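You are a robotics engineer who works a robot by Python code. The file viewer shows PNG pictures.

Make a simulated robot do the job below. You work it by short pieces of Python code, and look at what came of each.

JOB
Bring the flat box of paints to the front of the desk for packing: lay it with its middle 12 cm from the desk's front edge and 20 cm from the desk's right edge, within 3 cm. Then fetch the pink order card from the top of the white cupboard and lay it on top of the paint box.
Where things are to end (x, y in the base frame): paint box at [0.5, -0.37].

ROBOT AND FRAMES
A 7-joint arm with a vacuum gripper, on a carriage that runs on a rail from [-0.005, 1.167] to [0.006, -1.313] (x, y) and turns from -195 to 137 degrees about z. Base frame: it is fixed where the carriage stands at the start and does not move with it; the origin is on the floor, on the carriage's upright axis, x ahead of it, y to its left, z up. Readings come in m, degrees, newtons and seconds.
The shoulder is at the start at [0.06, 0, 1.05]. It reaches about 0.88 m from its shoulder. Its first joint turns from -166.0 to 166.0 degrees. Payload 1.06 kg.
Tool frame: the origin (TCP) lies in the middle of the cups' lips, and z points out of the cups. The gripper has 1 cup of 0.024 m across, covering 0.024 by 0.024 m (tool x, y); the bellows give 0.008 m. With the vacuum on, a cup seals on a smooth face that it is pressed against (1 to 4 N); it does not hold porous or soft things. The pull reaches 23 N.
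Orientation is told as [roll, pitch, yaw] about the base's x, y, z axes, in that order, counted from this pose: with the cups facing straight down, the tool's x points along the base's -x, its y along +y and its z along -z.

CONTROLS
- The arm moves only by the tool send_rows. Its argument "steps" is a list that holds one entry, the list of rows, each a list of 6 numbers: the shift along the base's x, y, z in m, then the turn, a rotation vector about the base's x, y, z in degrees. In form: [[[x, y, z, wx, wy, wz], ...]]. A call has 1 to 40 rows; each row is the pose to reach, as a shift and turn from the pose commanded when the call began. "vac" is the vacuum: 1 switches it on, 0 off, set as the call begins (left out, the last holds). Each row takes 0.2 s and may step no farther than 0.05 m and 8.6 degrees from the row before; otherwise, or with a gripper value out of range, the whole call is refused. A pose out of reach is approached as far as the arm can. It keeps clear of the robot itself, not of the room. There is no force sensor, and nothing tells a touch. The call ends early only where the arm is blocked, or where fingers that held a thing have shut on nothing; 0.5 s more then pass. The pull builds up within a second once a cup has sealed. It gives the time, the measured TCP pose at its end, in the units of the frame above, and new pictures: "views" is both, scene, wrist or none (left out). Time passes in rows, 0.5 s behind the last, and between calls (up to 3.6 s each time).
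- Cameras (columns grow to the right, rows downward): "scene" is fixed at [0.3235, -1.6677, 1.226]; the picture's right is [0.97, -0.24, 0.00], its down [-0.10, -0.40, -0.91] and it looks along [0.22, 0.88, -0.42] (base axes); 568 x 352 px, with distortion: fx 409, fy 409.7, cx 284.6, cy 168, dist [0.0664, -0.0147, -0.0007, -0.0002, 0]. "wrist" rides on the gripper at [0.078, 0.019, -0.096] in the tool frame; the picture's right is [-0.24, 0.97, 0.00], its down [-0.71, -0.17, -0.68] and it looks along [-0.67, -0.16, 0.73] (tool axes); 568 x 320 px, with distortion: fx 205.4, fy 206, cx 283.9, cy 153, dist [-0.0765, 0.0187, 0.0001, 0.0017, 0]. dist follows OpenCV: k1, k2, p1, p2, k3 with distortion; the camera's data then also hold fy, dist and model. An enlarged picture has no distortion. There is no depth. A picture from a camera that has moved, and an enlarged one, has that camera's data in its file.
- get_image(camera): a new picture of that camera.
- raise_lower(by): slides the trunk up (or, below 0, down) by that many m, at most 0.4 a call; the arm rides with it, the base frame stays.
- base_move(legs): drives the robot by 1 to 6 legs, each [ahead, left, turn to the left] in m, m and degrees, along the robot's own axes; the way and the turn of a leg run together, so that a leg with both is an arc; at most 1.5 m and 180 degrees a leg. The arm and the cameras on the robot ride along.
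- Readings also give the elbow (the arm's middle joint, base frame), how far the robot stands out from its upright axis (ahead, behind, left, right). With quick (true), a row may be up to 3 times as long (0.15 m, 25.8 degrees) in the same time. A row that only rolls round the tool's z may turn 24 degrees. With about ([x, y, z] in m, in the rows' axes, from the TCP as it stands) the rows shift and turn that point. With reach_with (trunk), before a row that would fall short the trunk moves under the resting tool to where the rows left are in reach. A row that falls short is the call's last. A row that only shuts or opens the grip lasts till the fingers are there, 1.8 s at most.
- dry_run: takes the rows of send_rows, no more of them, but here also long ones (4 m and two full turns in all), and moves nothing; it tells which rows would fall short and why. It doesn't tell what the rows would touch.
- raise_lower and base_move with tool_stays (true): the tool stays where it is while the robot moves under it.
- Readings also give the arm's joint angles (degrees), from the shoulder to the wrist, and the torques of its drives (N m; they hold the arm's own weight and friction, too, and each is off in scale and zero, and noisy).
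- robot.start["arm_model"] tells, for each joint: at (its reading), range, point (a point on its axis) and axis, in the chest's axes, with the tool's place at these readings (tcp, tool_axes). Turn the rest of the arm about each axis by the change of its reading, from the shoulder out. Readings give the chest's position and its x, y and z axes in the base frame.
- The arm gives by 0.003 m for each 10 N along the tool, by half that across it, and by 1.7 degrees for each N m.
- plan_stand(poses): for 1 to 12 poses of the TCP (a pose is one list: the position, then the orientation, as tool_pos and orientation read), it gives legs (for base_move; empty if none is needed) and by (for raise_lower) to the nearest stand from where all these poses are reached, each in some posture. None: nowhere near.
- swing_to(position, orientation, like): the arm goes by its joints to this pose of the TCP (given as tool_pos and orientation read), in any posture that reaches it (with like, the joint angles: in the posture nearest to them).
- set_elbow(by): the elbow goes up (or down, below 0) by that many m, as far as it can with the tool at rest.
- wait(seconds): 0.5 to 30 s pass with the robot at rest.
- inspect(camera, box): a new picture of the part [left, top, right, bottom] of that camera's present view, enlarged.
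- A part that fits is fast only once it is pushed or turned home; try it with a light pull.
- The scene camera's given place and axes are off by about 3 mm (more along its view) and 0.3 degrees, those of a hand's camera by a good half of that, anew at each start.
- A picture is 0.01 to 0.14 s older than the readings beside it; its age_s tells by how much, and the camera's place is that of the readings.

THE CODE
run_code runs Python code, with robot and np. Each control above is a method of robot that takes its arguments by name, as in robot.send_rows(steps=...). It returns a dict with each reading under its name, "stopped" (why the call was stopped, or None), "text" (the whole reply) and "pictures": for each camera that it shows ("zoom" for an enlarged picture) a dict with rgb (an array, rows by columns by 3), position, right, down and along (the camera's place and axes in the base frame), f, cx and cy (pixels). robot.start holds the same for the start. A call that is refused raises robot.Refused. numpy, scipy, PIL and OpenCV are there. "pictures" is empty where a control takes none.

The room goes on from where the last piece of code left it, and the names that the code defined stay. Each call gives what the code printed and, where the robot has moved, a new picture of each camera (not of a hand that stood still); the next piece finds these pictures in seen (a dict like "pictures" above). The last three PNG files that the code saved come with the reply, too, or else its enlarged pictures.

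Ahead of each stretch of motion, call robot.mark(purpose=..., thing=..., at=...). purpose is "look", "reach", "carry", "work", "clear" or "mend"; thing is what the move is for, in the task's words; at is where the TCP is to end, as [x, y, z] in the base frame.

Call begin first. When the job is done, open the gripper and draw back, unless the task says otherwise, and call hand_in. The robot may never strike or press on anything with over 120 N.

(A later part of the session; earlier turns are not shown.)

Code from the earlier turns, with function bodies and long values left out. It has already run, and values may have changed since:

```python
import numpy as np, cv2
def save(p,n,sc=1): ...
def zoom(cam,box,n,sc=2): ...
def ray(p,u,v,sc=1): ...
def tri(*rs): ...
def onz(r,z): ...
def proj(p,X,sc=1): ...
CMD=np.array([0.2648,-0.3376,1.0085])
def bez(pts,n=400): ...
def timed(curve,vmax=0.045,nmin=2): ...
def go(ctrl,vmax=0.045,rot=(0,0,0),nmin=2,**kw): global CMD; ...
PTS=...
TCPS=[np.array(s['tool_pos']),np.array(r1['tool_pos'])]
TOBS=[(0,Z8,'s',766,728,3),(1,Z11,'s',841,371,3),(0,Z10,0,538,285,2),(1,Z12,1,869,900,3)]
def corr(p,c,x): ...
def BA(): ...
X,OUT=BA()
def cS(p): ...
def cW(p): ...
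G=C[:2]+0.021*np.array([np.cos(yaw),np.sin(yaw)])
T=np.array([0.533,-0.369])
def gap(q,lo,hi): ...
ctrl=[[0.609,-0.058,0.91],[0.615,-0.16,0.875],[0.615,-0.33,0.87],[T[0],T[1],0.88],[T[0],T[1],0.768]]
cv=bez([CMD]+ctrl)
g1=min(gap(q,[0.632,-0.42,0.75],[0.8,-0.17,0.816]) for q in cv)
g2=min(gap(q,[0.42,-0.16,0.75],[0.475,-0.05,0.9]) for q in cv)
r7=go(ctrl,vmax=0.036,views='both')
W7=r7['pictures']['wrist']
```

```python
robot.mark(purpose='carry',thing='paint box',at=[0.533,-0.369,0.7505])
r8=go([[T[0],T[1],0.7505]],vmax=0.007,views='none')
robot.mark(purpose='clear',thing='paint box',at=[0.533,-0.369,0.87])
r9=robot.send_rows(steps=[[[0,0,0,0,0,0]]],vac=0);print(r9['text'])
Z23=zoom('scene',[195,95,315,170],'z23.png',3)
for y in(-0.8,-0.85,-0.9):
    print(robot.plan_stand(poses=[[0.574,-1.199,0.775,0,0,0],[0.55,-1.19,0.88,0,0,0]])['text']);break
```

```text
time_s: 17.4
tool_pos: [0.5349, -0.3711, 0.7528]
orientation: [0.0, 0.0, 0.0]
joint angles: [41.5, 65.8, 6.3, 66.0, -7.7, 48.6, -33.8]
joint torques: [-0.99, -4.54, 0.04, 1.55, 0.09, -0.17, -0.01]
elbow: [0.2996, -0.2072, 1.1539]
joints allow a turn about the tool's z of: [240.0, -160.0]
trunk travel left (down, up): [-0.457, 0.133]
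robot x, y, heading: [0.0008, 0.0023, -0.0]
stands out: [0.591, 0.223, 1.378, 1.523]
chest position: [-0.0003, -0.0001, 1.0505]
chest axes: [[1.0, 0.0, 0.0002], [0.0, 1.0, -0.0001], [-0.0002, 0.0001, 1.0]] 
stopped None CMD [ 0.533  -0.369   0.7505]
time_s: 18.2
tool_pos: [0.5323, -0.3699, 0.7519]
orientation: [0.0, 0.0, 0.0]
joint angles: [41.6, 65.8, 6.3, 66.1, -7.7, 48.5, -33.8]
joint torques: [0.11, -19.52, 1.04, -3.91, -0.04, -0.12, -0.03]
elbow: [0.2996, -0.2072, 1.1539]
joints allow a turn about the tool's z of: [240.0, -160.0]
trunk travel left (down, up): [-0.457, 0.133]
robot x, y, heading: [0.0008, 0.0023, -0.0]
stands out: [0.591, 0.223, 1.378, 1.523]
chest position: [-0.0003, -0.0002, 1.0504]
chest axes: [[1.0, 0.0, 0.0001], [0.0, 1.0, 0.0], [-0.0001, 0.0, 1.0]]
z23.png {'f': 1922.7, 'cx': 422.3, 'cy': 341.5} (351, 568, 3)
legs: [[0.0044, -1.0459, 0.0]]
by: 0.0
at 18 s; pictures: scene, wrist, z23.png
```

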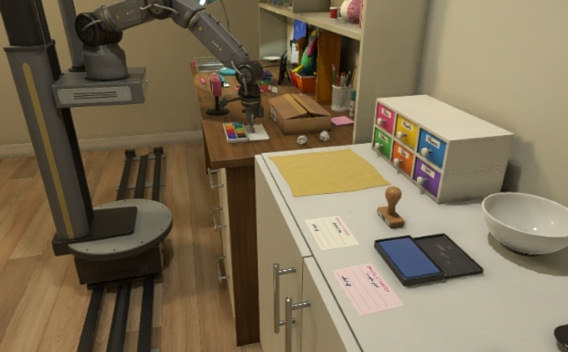

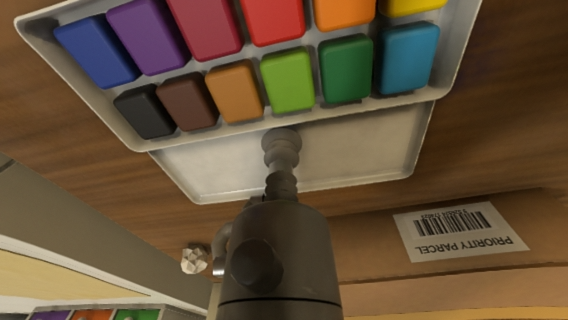

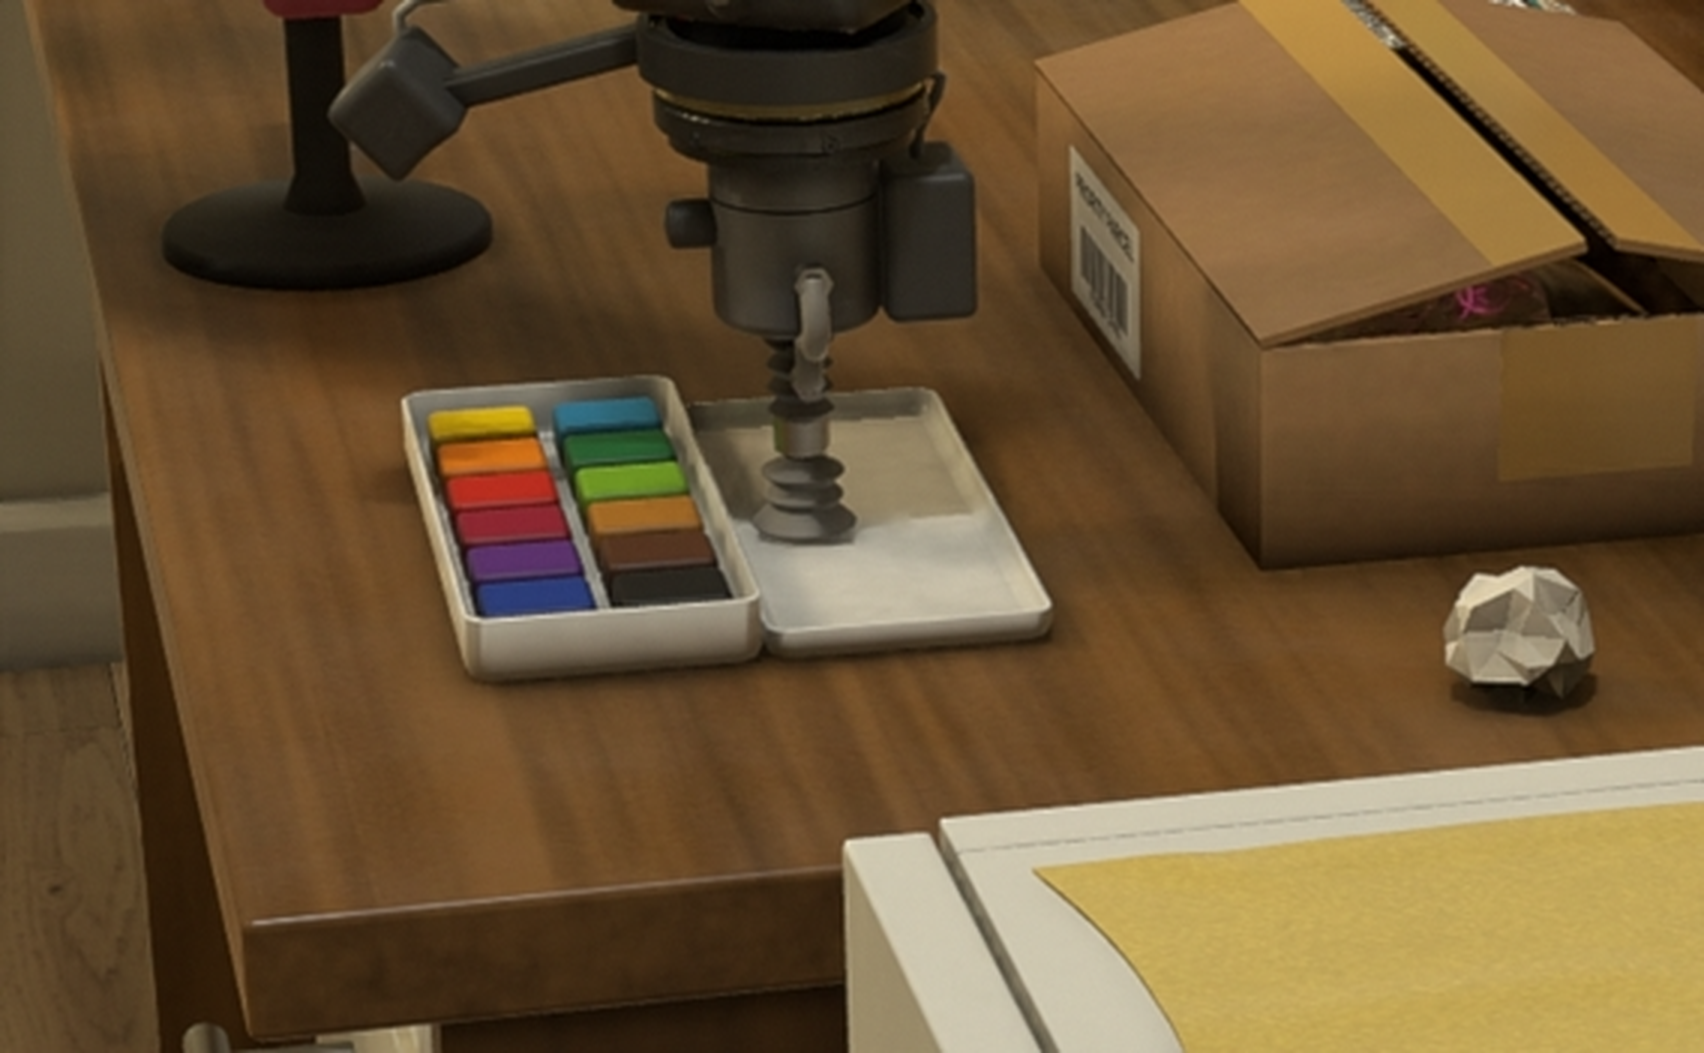

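```python
robot.mark(purpose='clear',thing='paint box',at=[0.56,-0.369,0.865])
r10=go([[T[0],T[1],0.81],[T[0],T[1],0.84],[0.56,T[1],0.865]],vmax=0.035,views='both')
Z24=zoom('scene',[195,95,315,170],'z24.png',3)
W10=r10['pictures']['wrist'];save(W10,'w10.png',3)
```

```text
time_s: 19.8
tool_pos: [0.5599, -0.3683, 0.8664]
orientation: [0.0, 0.0, 0.0]
joint angles: [40.0, 57.6, 6.9, 61.3, -6.7, 61.5, -33.1]
joint torques: [0.11, -20.54, 0.85, -4.81, -0.1, -0.19, 0.0]
elbow: [0.2933, -0.1865, 1.1972]
joints allow a turn about the tool's z of: [230.0, -160.0]
trunk travel left (down, up): [-0.457, 0.133]
robot x, y, heading: [0.0008, 0.0023, -0.0]
stands out: [0.615, 0.223, 1.378, 1.523]
chest position: [-0.0003, -0.0002, 1.0504]
chest axes: [[1.0, 0.0, 0.0001], [0.0, 1.0, -0.0001], [-0.0001, 0.0001, 1.0]] 
stopped None CMD [ 0.56  -0.369  0.865]
z24.png {'f': 1922.7, 'cx': 422.3, 'cy': 341.5} (351, 568, 3)
at 20 s; pictures: scene, wrist, z24.png, w10.png
```

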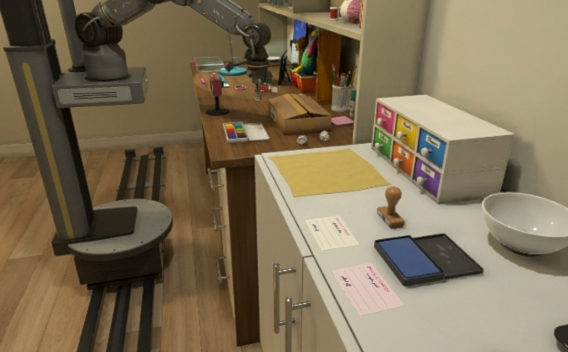

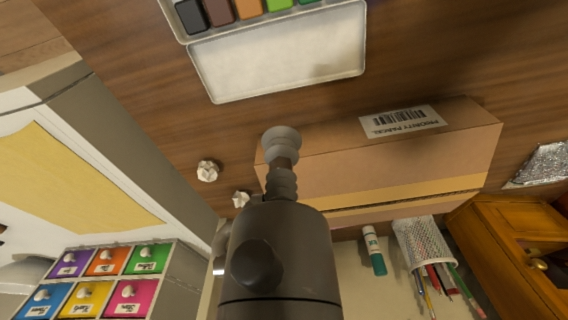

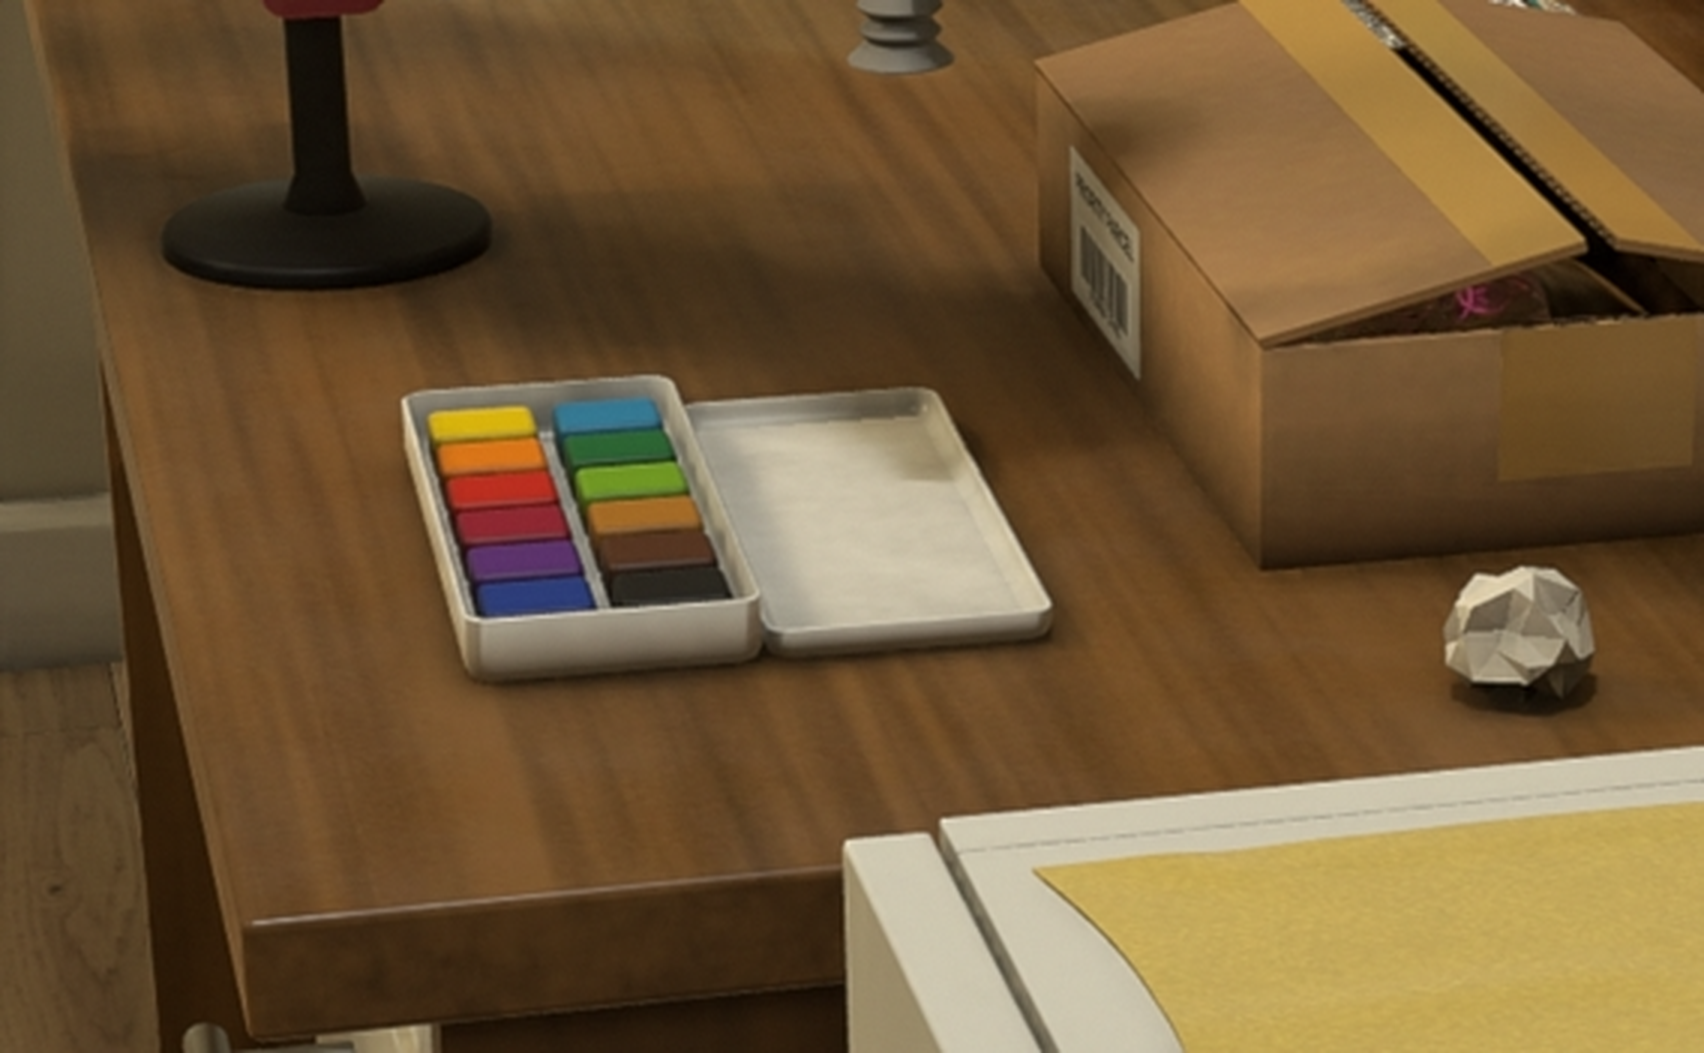

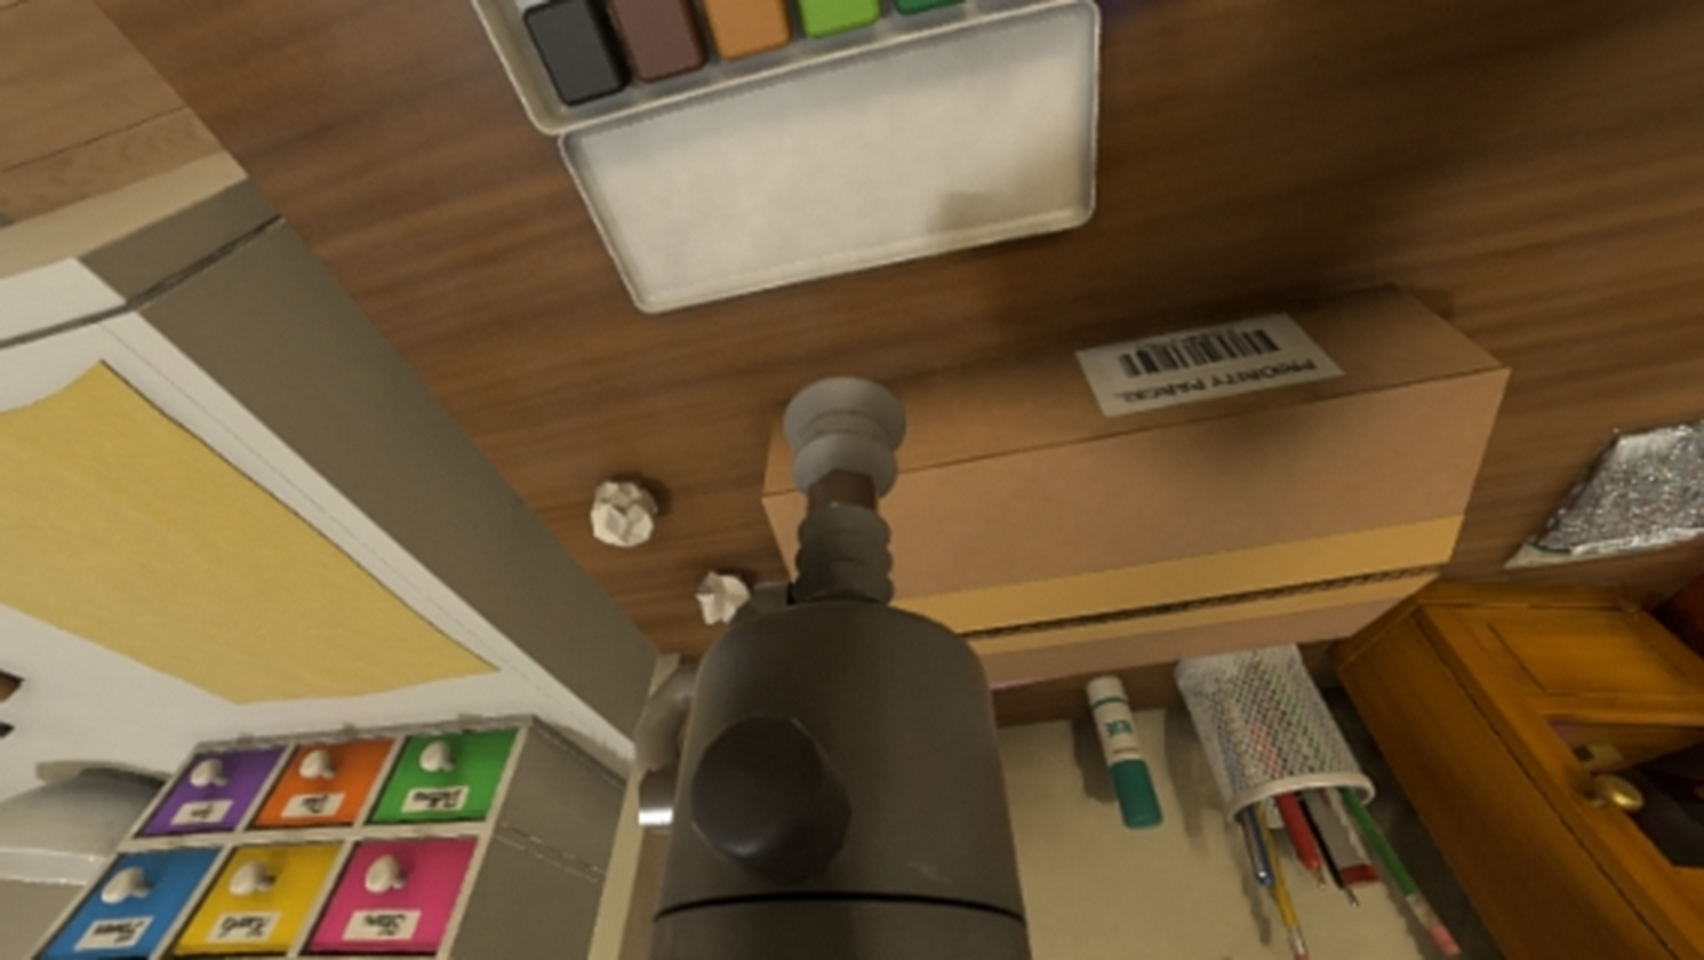

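```python
B={n:onz(ray(cS(Z24),*q,3),0.7653) for n,q in dict(nf=(470,618),ff=(405,396),fb=(668,378),nb=(757,596)).items()}
B['lfb']=onz(ray(cS(Z24),932,390,3),0.757);B['lnb']=onz(ray(cS(Z24),1050,608,3),0.757)
print(B,onz(ray(cW(W10),1089,219,3),0.757),onz(ray(cW(W10),643,311,3),0.757))
print('middle',(B['nf']+B['ff']+B['lfb']+B['lnb'])/4,'tray',(B['nf']+B['ff']+B['fb']+B['nb'])/4,'desk corner',onz(ray(cS(Z24),243,925,3),0.749))
robot.mark(purpose='reach',thing='pink order card',at=[0.574,-1.199,0.778])
r11=robot.base_move(legs=[[0.0037,-0.83,0]]);print(r11['text'],r11['stopped'])
W11=robot.get_image(camera='wrist')['pictures']['wrist'];save(W11,'w11.png',3)
Z25=zoom('scene',[295,205,445,325],'z25.png',3)
Z26=zoom('wrist',[190,0,390,140],'z26.png',3)
```

```text
{'nf': array([ 0.4442, -0.4479,  0.7653]), 'ff': array([ 0.4472, -0.2883,  0.7653]), 'fb': array([ 0.5127, -0.2901,  0.7653]), 'nb': array([ 0.5089, -0.4496,  0.7653]), 'lfb': array([ 0.5797, -0.291 ,  0.757 ]), 'lnb': array([ 0.5761, -0.4517,  0.757 ])} [ 0.5793 -0.2904  0.757 ] [ 0.576  -0.4538  0.757 ]
middle [ 0.5118   -0.369725  0.76115 ] tray [ 0.47825  -0.368975  0.7653  ] desk corner [ 0.3822 -0.5702  0.749 ]
time_s: 24.3
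tool_pos: [0.563, -1.2073, 0.8657]
orientation: [0.0, 0.0, -0.1]
joint angles: [40.0, 57.6, 6.9, 61.3, -6.7, 61.4, -33.1]
joint torques: [0.19, -20.46, 0.44, -4.85, -0.12, -0.15, -0.01]
elbow: [0.295, -1.0233, 1.1991]
trunk travel left (down, up): [-0.457, 0.133]
robot x, y, heading: [0.0003, -0.8386, -0.4]
stands out: [0.615, 0.223, 2.214, 0.687]
chest position: [0.0048, -0.8375, 1.0494]
chest axes: [[1.0, -0.0015, 0.0], [0.0015, 1.0, -0.0002], [0.0, 0.0002, 1.0]] None
z25.png {'f': 1208.3, 'cx': 34.1, 'cy': -108.2} (351, 568, 3)
z26.png {'f': 442.2, 'cx': 270.8, 'cy': 347.0} (319, 568, 3)
at 24 s; pictures: scene, wrist, w11.png, z25.png, z26.png
```

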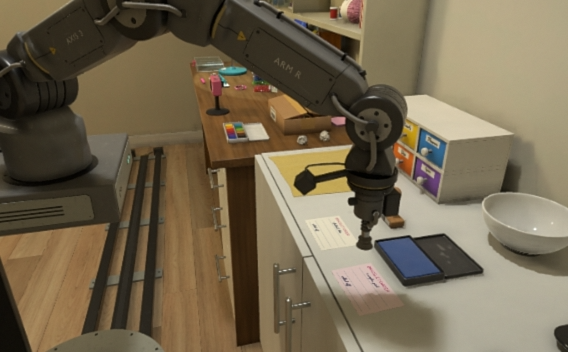

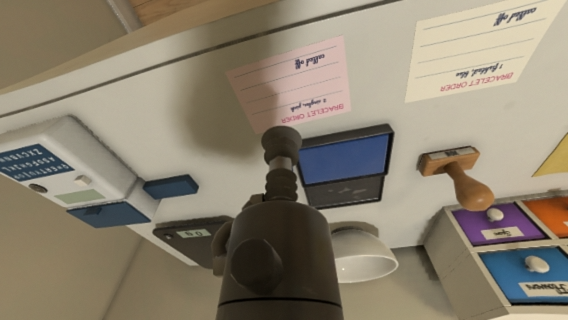

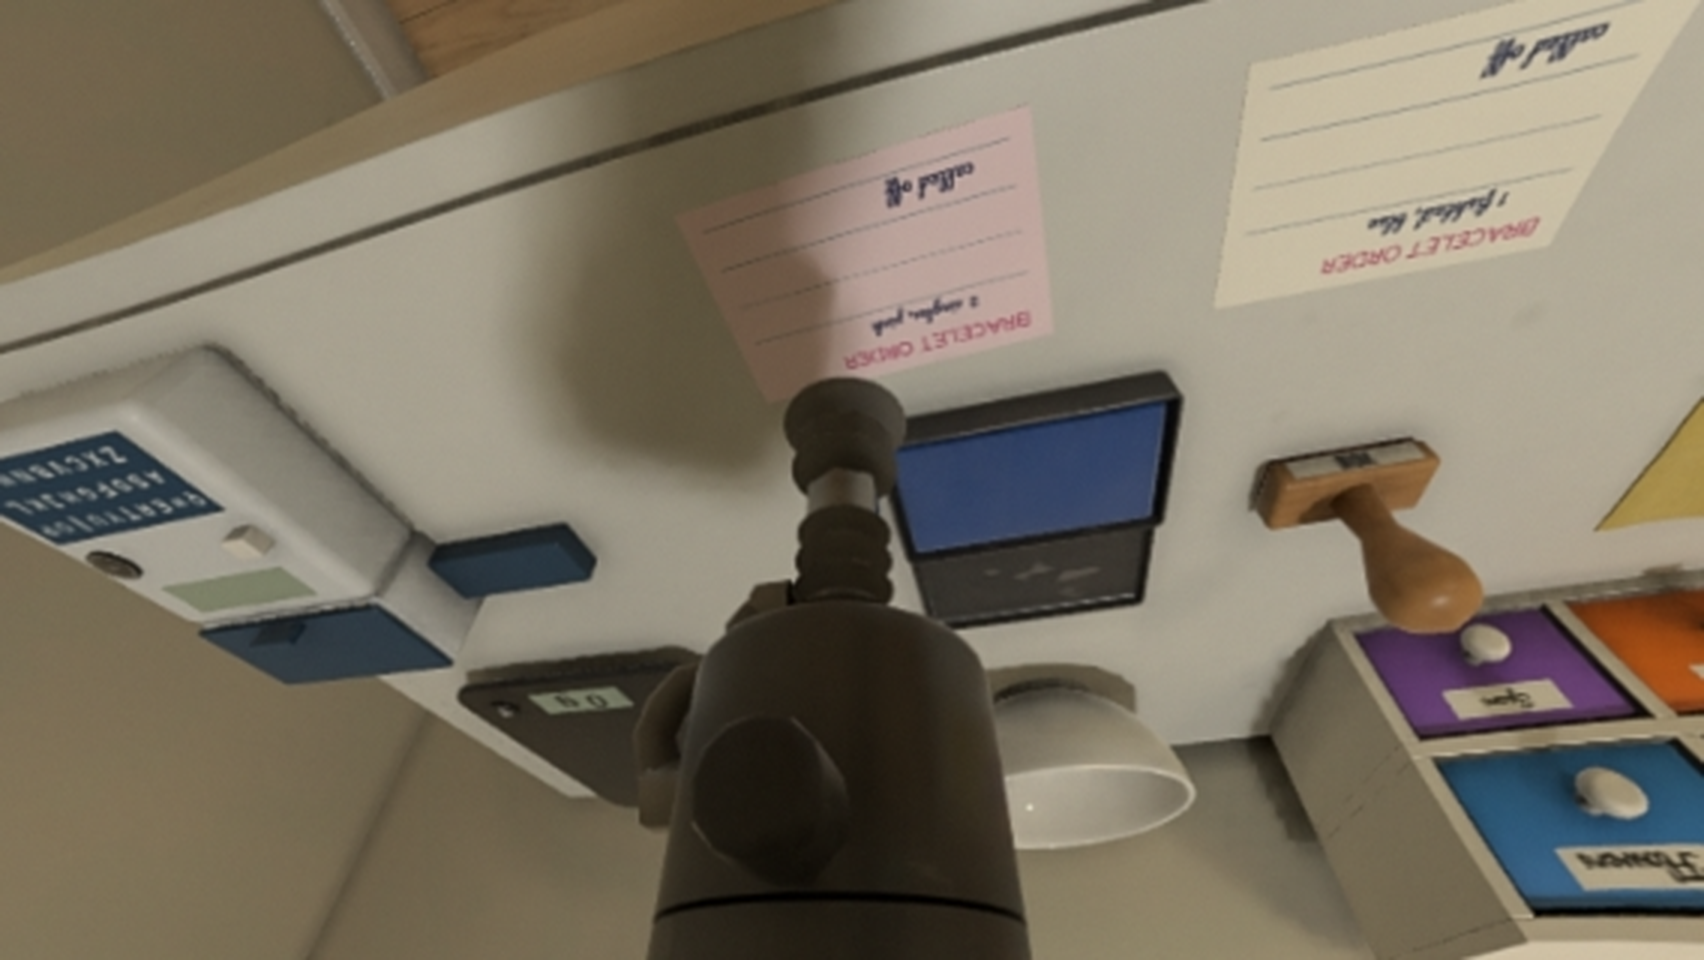

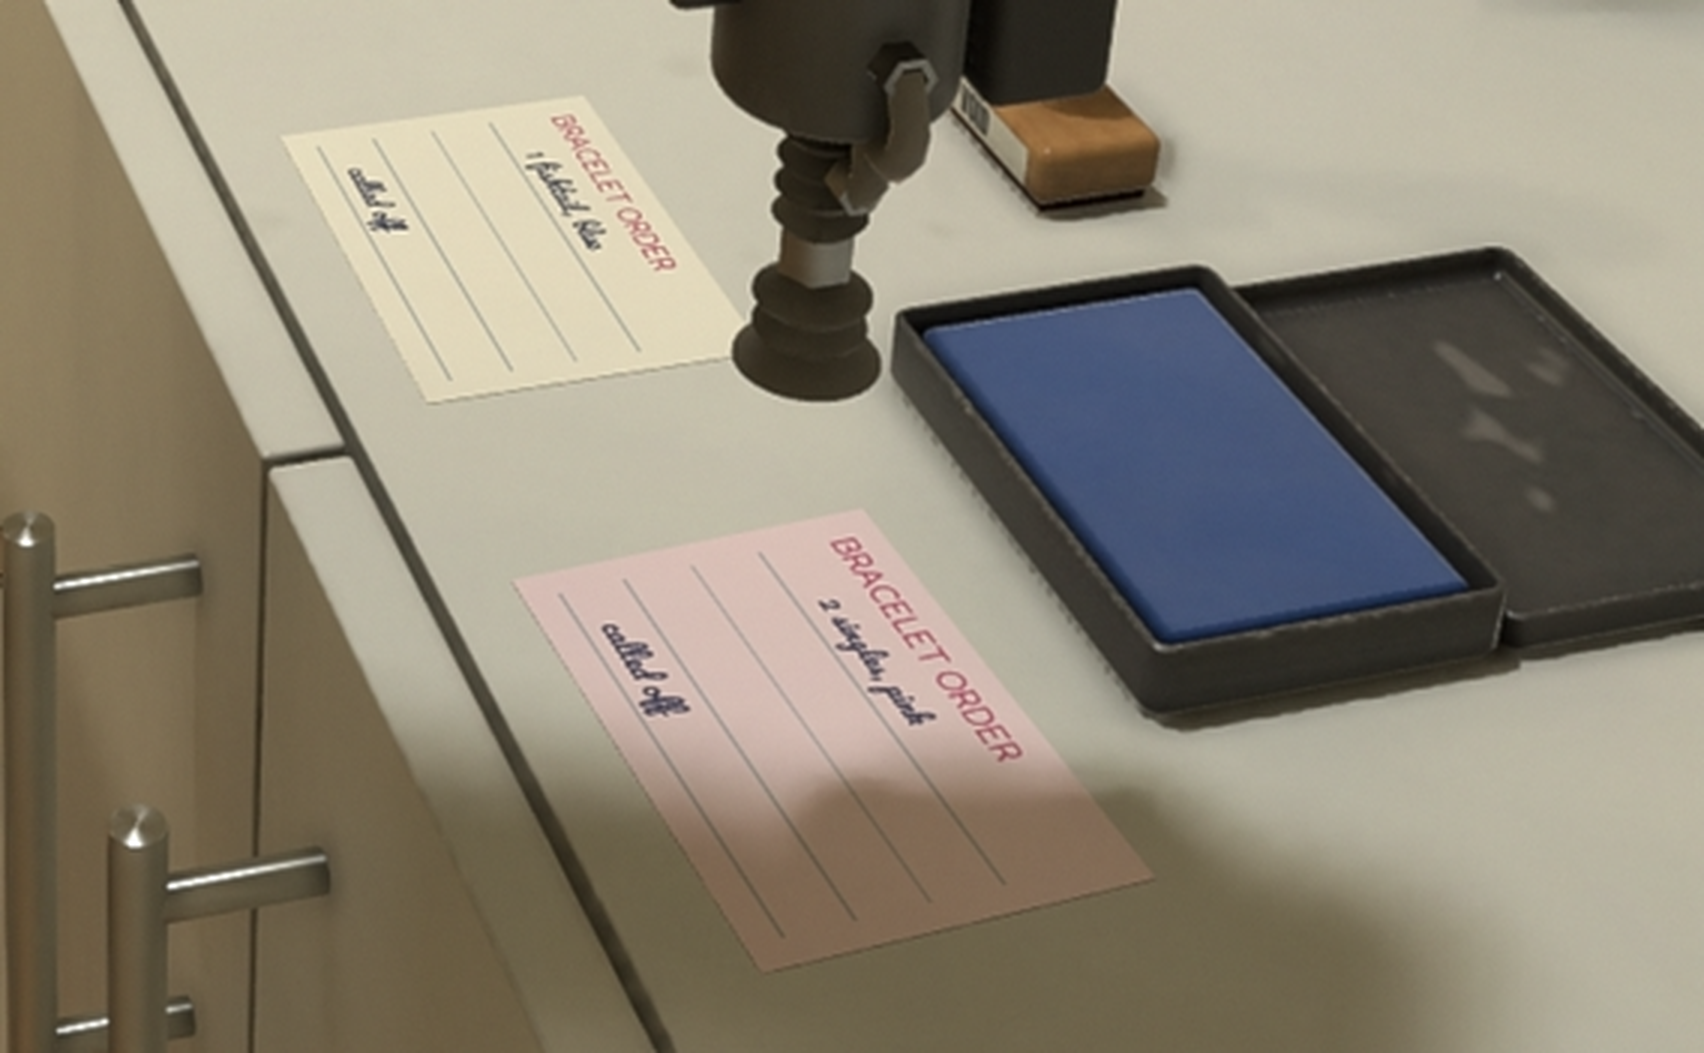

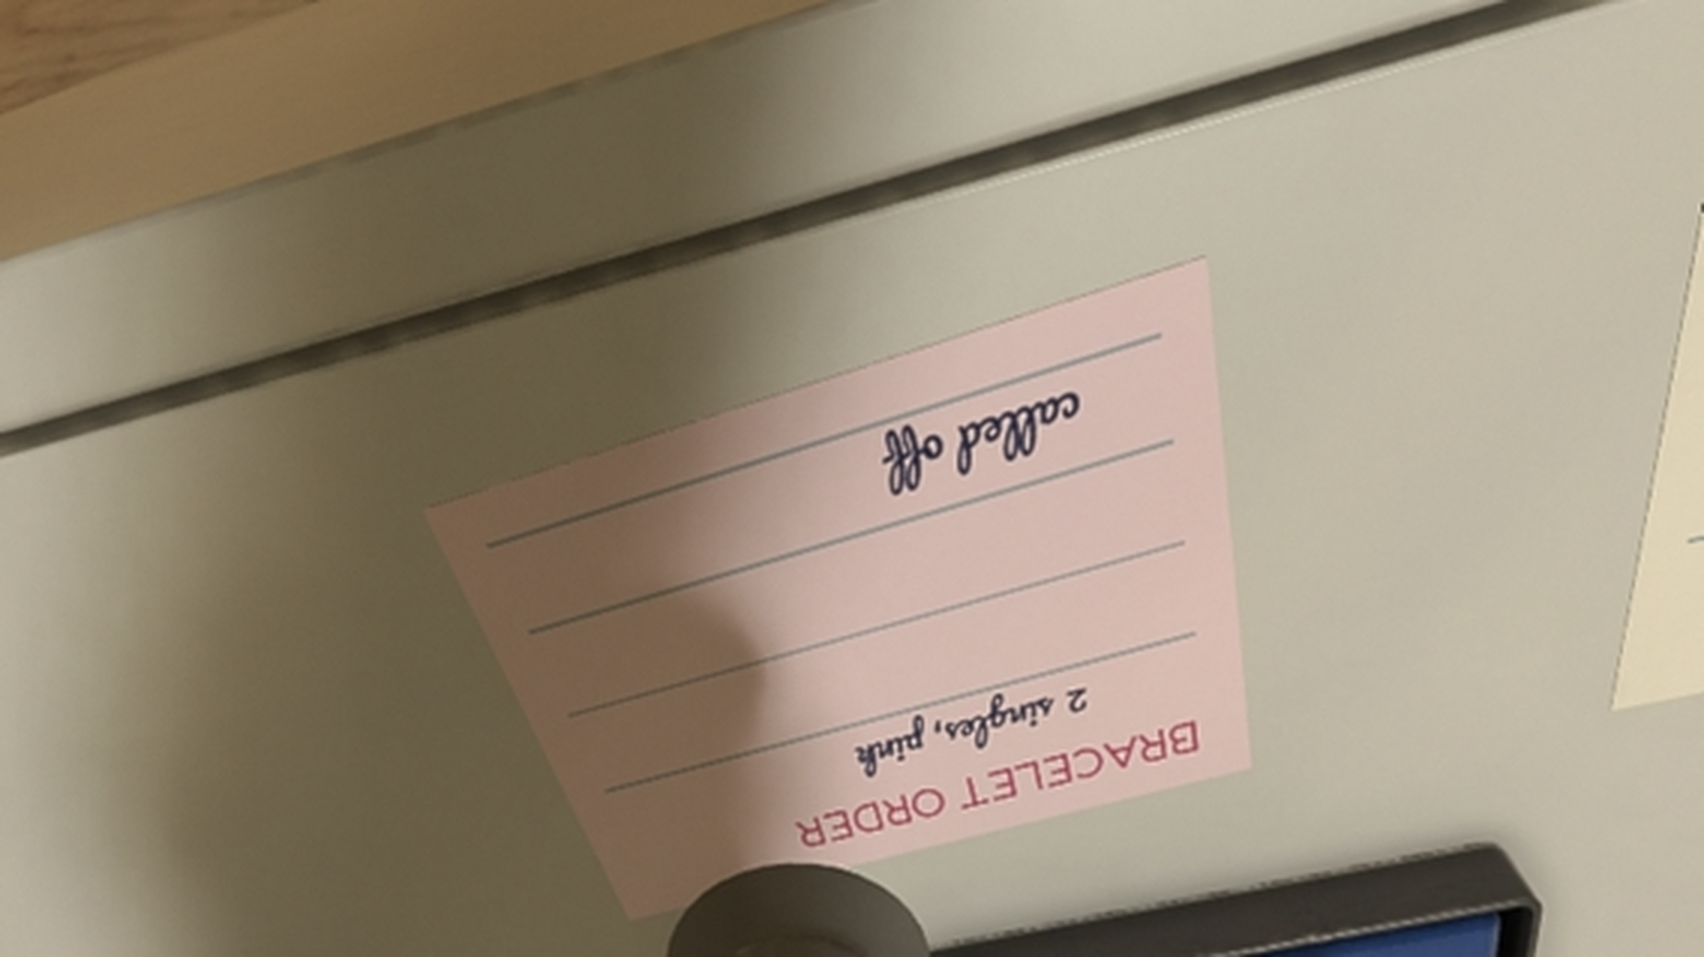

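```python
TCPS.append(np.array(r11['tool_pos']))
for i,q in enumerate([(1206,257),(1252,766),(631,920),(425,508)]): PTS['card%d'%i].append((Z26,2,*q,3))
TOBS.append((2,Z25,'s',806,357,3))
X_old=X.copy()
X,OUT=BA()
K=np.array([OUT['card%d'%i] for i in range(4)]);KC=K.mean(0);d=K[0]-K[3]+K[1]-K[2];kyaw=np.degrees(np.arctan2(-d[0],d[1]));print(KC,kyaw,np.linalg.norm(K-np.roll(K,1,0),axis=1))
CMD=np.array([0.5635,-1.2068,0.865])
pts=[[KC[0],KC[1],0.775],[KC[0],KC[1],0.86],[0.52,-0.8,0.87],[0.479,-0.369,0.85],[0.479,-0.369,0.763]]
print(robot.dry_run(steps=[[list(np.array(q)-CMD)+[0,0,0] for q in pts]])['text'])
```

```text
cost 18.54791127303195
[[ 2.3  -2.02 -0.14 -0.25  0.02 -0.03]
 [ 1.32  2.42  1.78 -0.11 -0.15  0.02]
 [-0.13  0.21  0.25  0.02  0.03  0.03]
 [ 0.07 -0.22 -0.   -0.04 -0.09 -0.02]
 [-0.05  0.03 -0.24 -0.01  0.01 -0.  ]]
lblue [0.6314 0.042  0.7621]
lgreen [ 0.631  -0.0082  0.7623]
brown [ 0.6315 -0.0582  0.7626]
rim_fb [0.6485 0.0607 0.765 ]
rim_nb [ 0.6488 -0.1007  0.7653]
rim_nf [ 0.5852 -0.1011  0.7651]
lid_fb [0.7165 0.0612 0.7566]
lid_nb [ 0.7158 -0.1005  0.7575]
parcel_top [ 0.6336 -0.1708  0.8065]
parcel_bot [ 0.6337 -0.1709  0.7499]
desk [ 0.3838 -0.5674  0.7468]
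bagcorner [0.742  0.1401 0.7492]
REC [ 0.4459 -0.129   0.8855]
card0 [ 0.5353 -1.1501  0.7796]
card1 [ 0.6093 -1.146   0.7798]
card2 [ 0.6153 -1.2513  0.7798]
card3 [ 0.5414 -1.2555  0.7793]
[ 0.57533378 -1.200727    0.77961848] 3.2696420011584735 [0.10559589 0.07406754 0.10555302 0.0740152 ]
every row is in reach
at 24 s; pictures: scene, wrist
```

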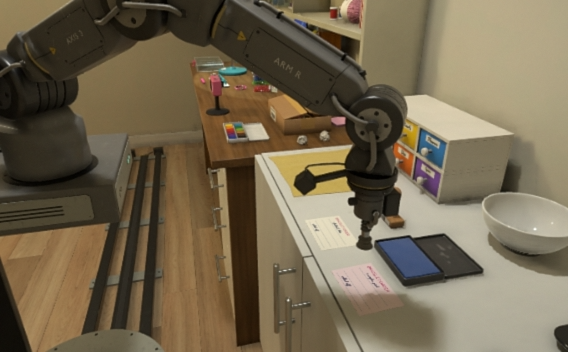

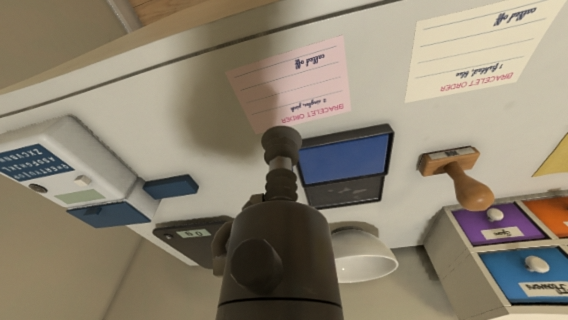

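```python
robot.mark(purpose='reach',thing='pink order card',at=[0.5753,-1.2007,0.7765])
r12=go([[KC[0],KC[1],0.835],[KC[0],KC[1],0.81],[KC[0],KC[1],0.7765]],vmax=0.018,vac=1,views='both')
Z27=zoom('scene',[295,205,445,325],'z27.png',2)
Z28=zoom('wrist',[230,110,340,180],'z28.png',2)
```

```text
time_s: 26.2
tool_pos: [0.5738, -1.2013, 0.781]
orientation: [0.0, -0.1, -0.1]
joint angles: [38.4, 67.5, 6.2, 57.2, -7.0, 55.5, -32.1]
joint torques: [0.54, -17.07, 0.42, -3.49, -0.12, -0.61, -0.06]
elbow: [0.3172, -1.0295, 1.1401]
joints allow a turn about the tool's z of: [230.0, -160.0]
trunk travel left (down, up): [-0.457, 0.133]
robot x, y, heading: [0.0003, -0.8389, -0.4]
stands out: [0.627, 0.223, 2.215, 0.687]
chest position: [0.0044, -0.8377, 1.0495]
chest axes: [[1.0, -0.0015, 0.0004], [0.0015, 1.0, -0.0003], [-0.0004, 0.0003, 1.0]] 
stopped None CMD [ 0.57533378 -1.200727    0.7765    ]
z27.png {'f': 1208.3, 'cx': 34.1, 'cy': -108.2} (351, 568, 3)
z28.png {'f': 931.2, 'cx': 279.2, 'cy': 196.1} (319, 568, 3)
at 26 s; pictures: scene, wrist, z27.png, z28.png
```

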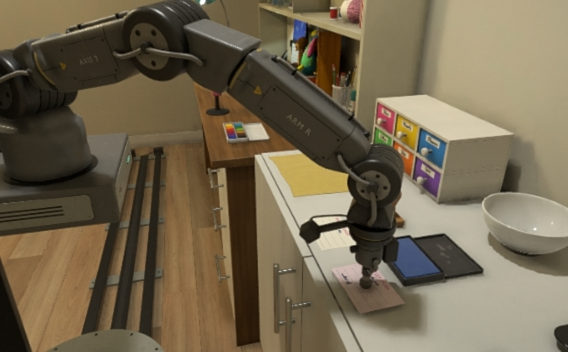

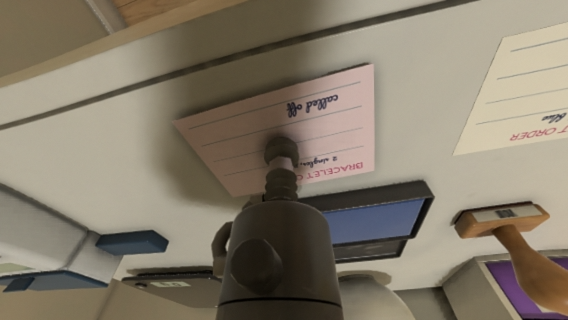

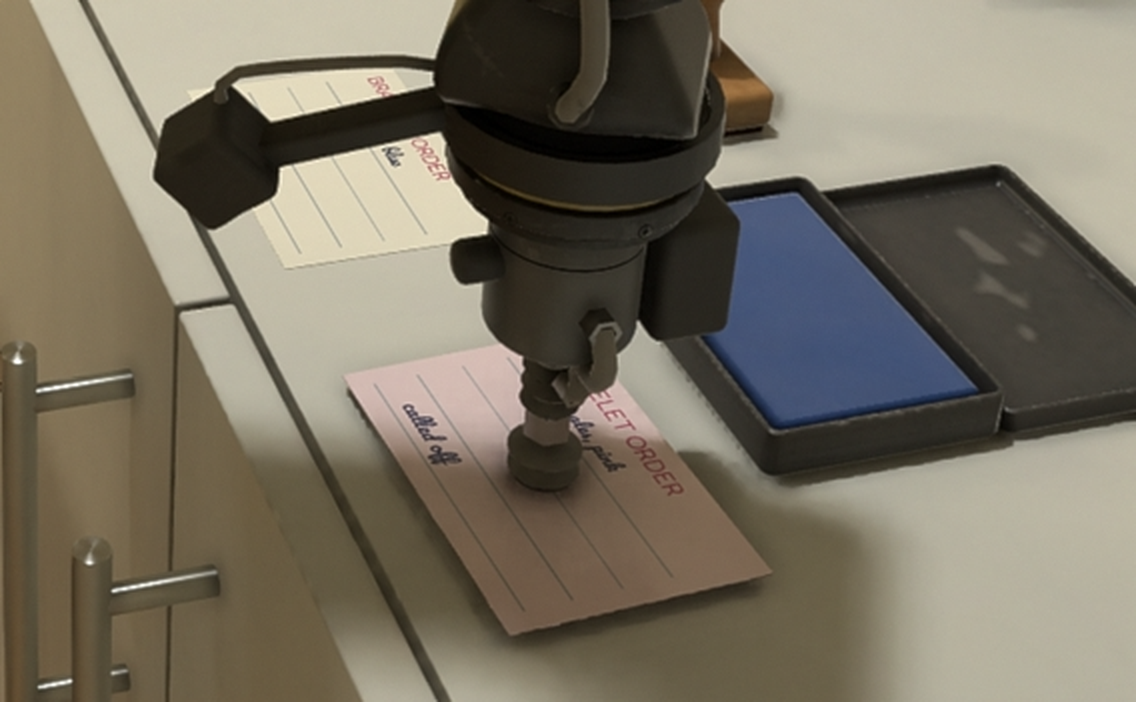

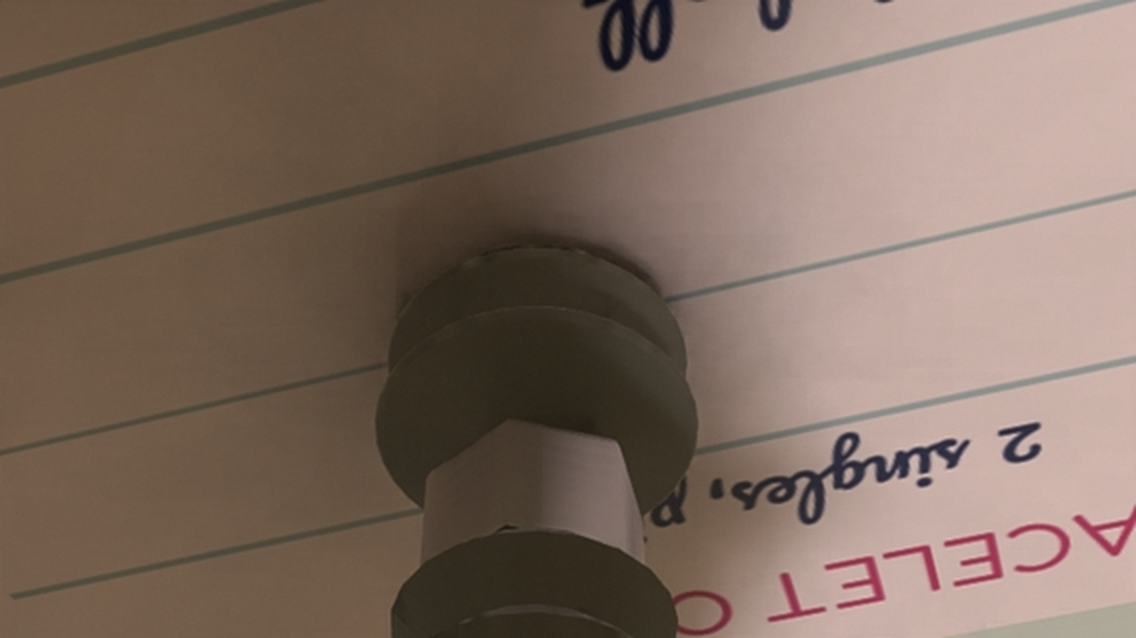

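```python
robot.mark(purpose='carry',thing='pink order card',at=[0.479,-0.369,0.766])
r13=go([[KC[0],KC[1],0.805],[KC[0]-0.002,KC[1]+0.008,0.83]],vmax=0.02,views='both')
Z29=zoom('scene',[295,195,445,315],'z29.png',3)
Z30=zoom('wrist',[150,45,420,215],'z30.png',3)
```

```text
time_s: 27.6
tool_pos: [0.5726, -1.1929, 0.8315]
orientation: [0.0, 0.0, -0.1]
joint angles: [38.1, 60.7, 6.3, 61.3, -6.6, 58.2, -31.5]
joint torques: [0.06, -25.42, 1.12, -7.34, -0.06, -0.03, -0.01]
elbow: [0.307, -1.0236, 1.1813]
joints allow a turn about the tool's z of: [230.0, -160.0]
trunk travel left (down, up): [-0.457, 0.133]
robot x, y, heading: [0.0003, -0.8389, -0.4]
stands out: [0.626, 0.223, 2.215, 0.687]
chest position: [0.0031, -0.8379, 1.0512]
chest axes: [[1.0, -0.0016, 0.0], [0.0016, 1.0, 0.0], [0.0, 0.0, 1.0]] 
stopped None CMD [ 0.57333378 -1.192727    0.83      ]
z29.png {'f': 1207.4, 'cx': 34.1, 'cy': -79.2} (351, 568, 3)
z30.png {'f': 368.5, 'cx': 282.9, 'cy': 203.5} (319, 568, 3)
at 28 s; pictures: scene, wrist, z29.png, z30.png
```

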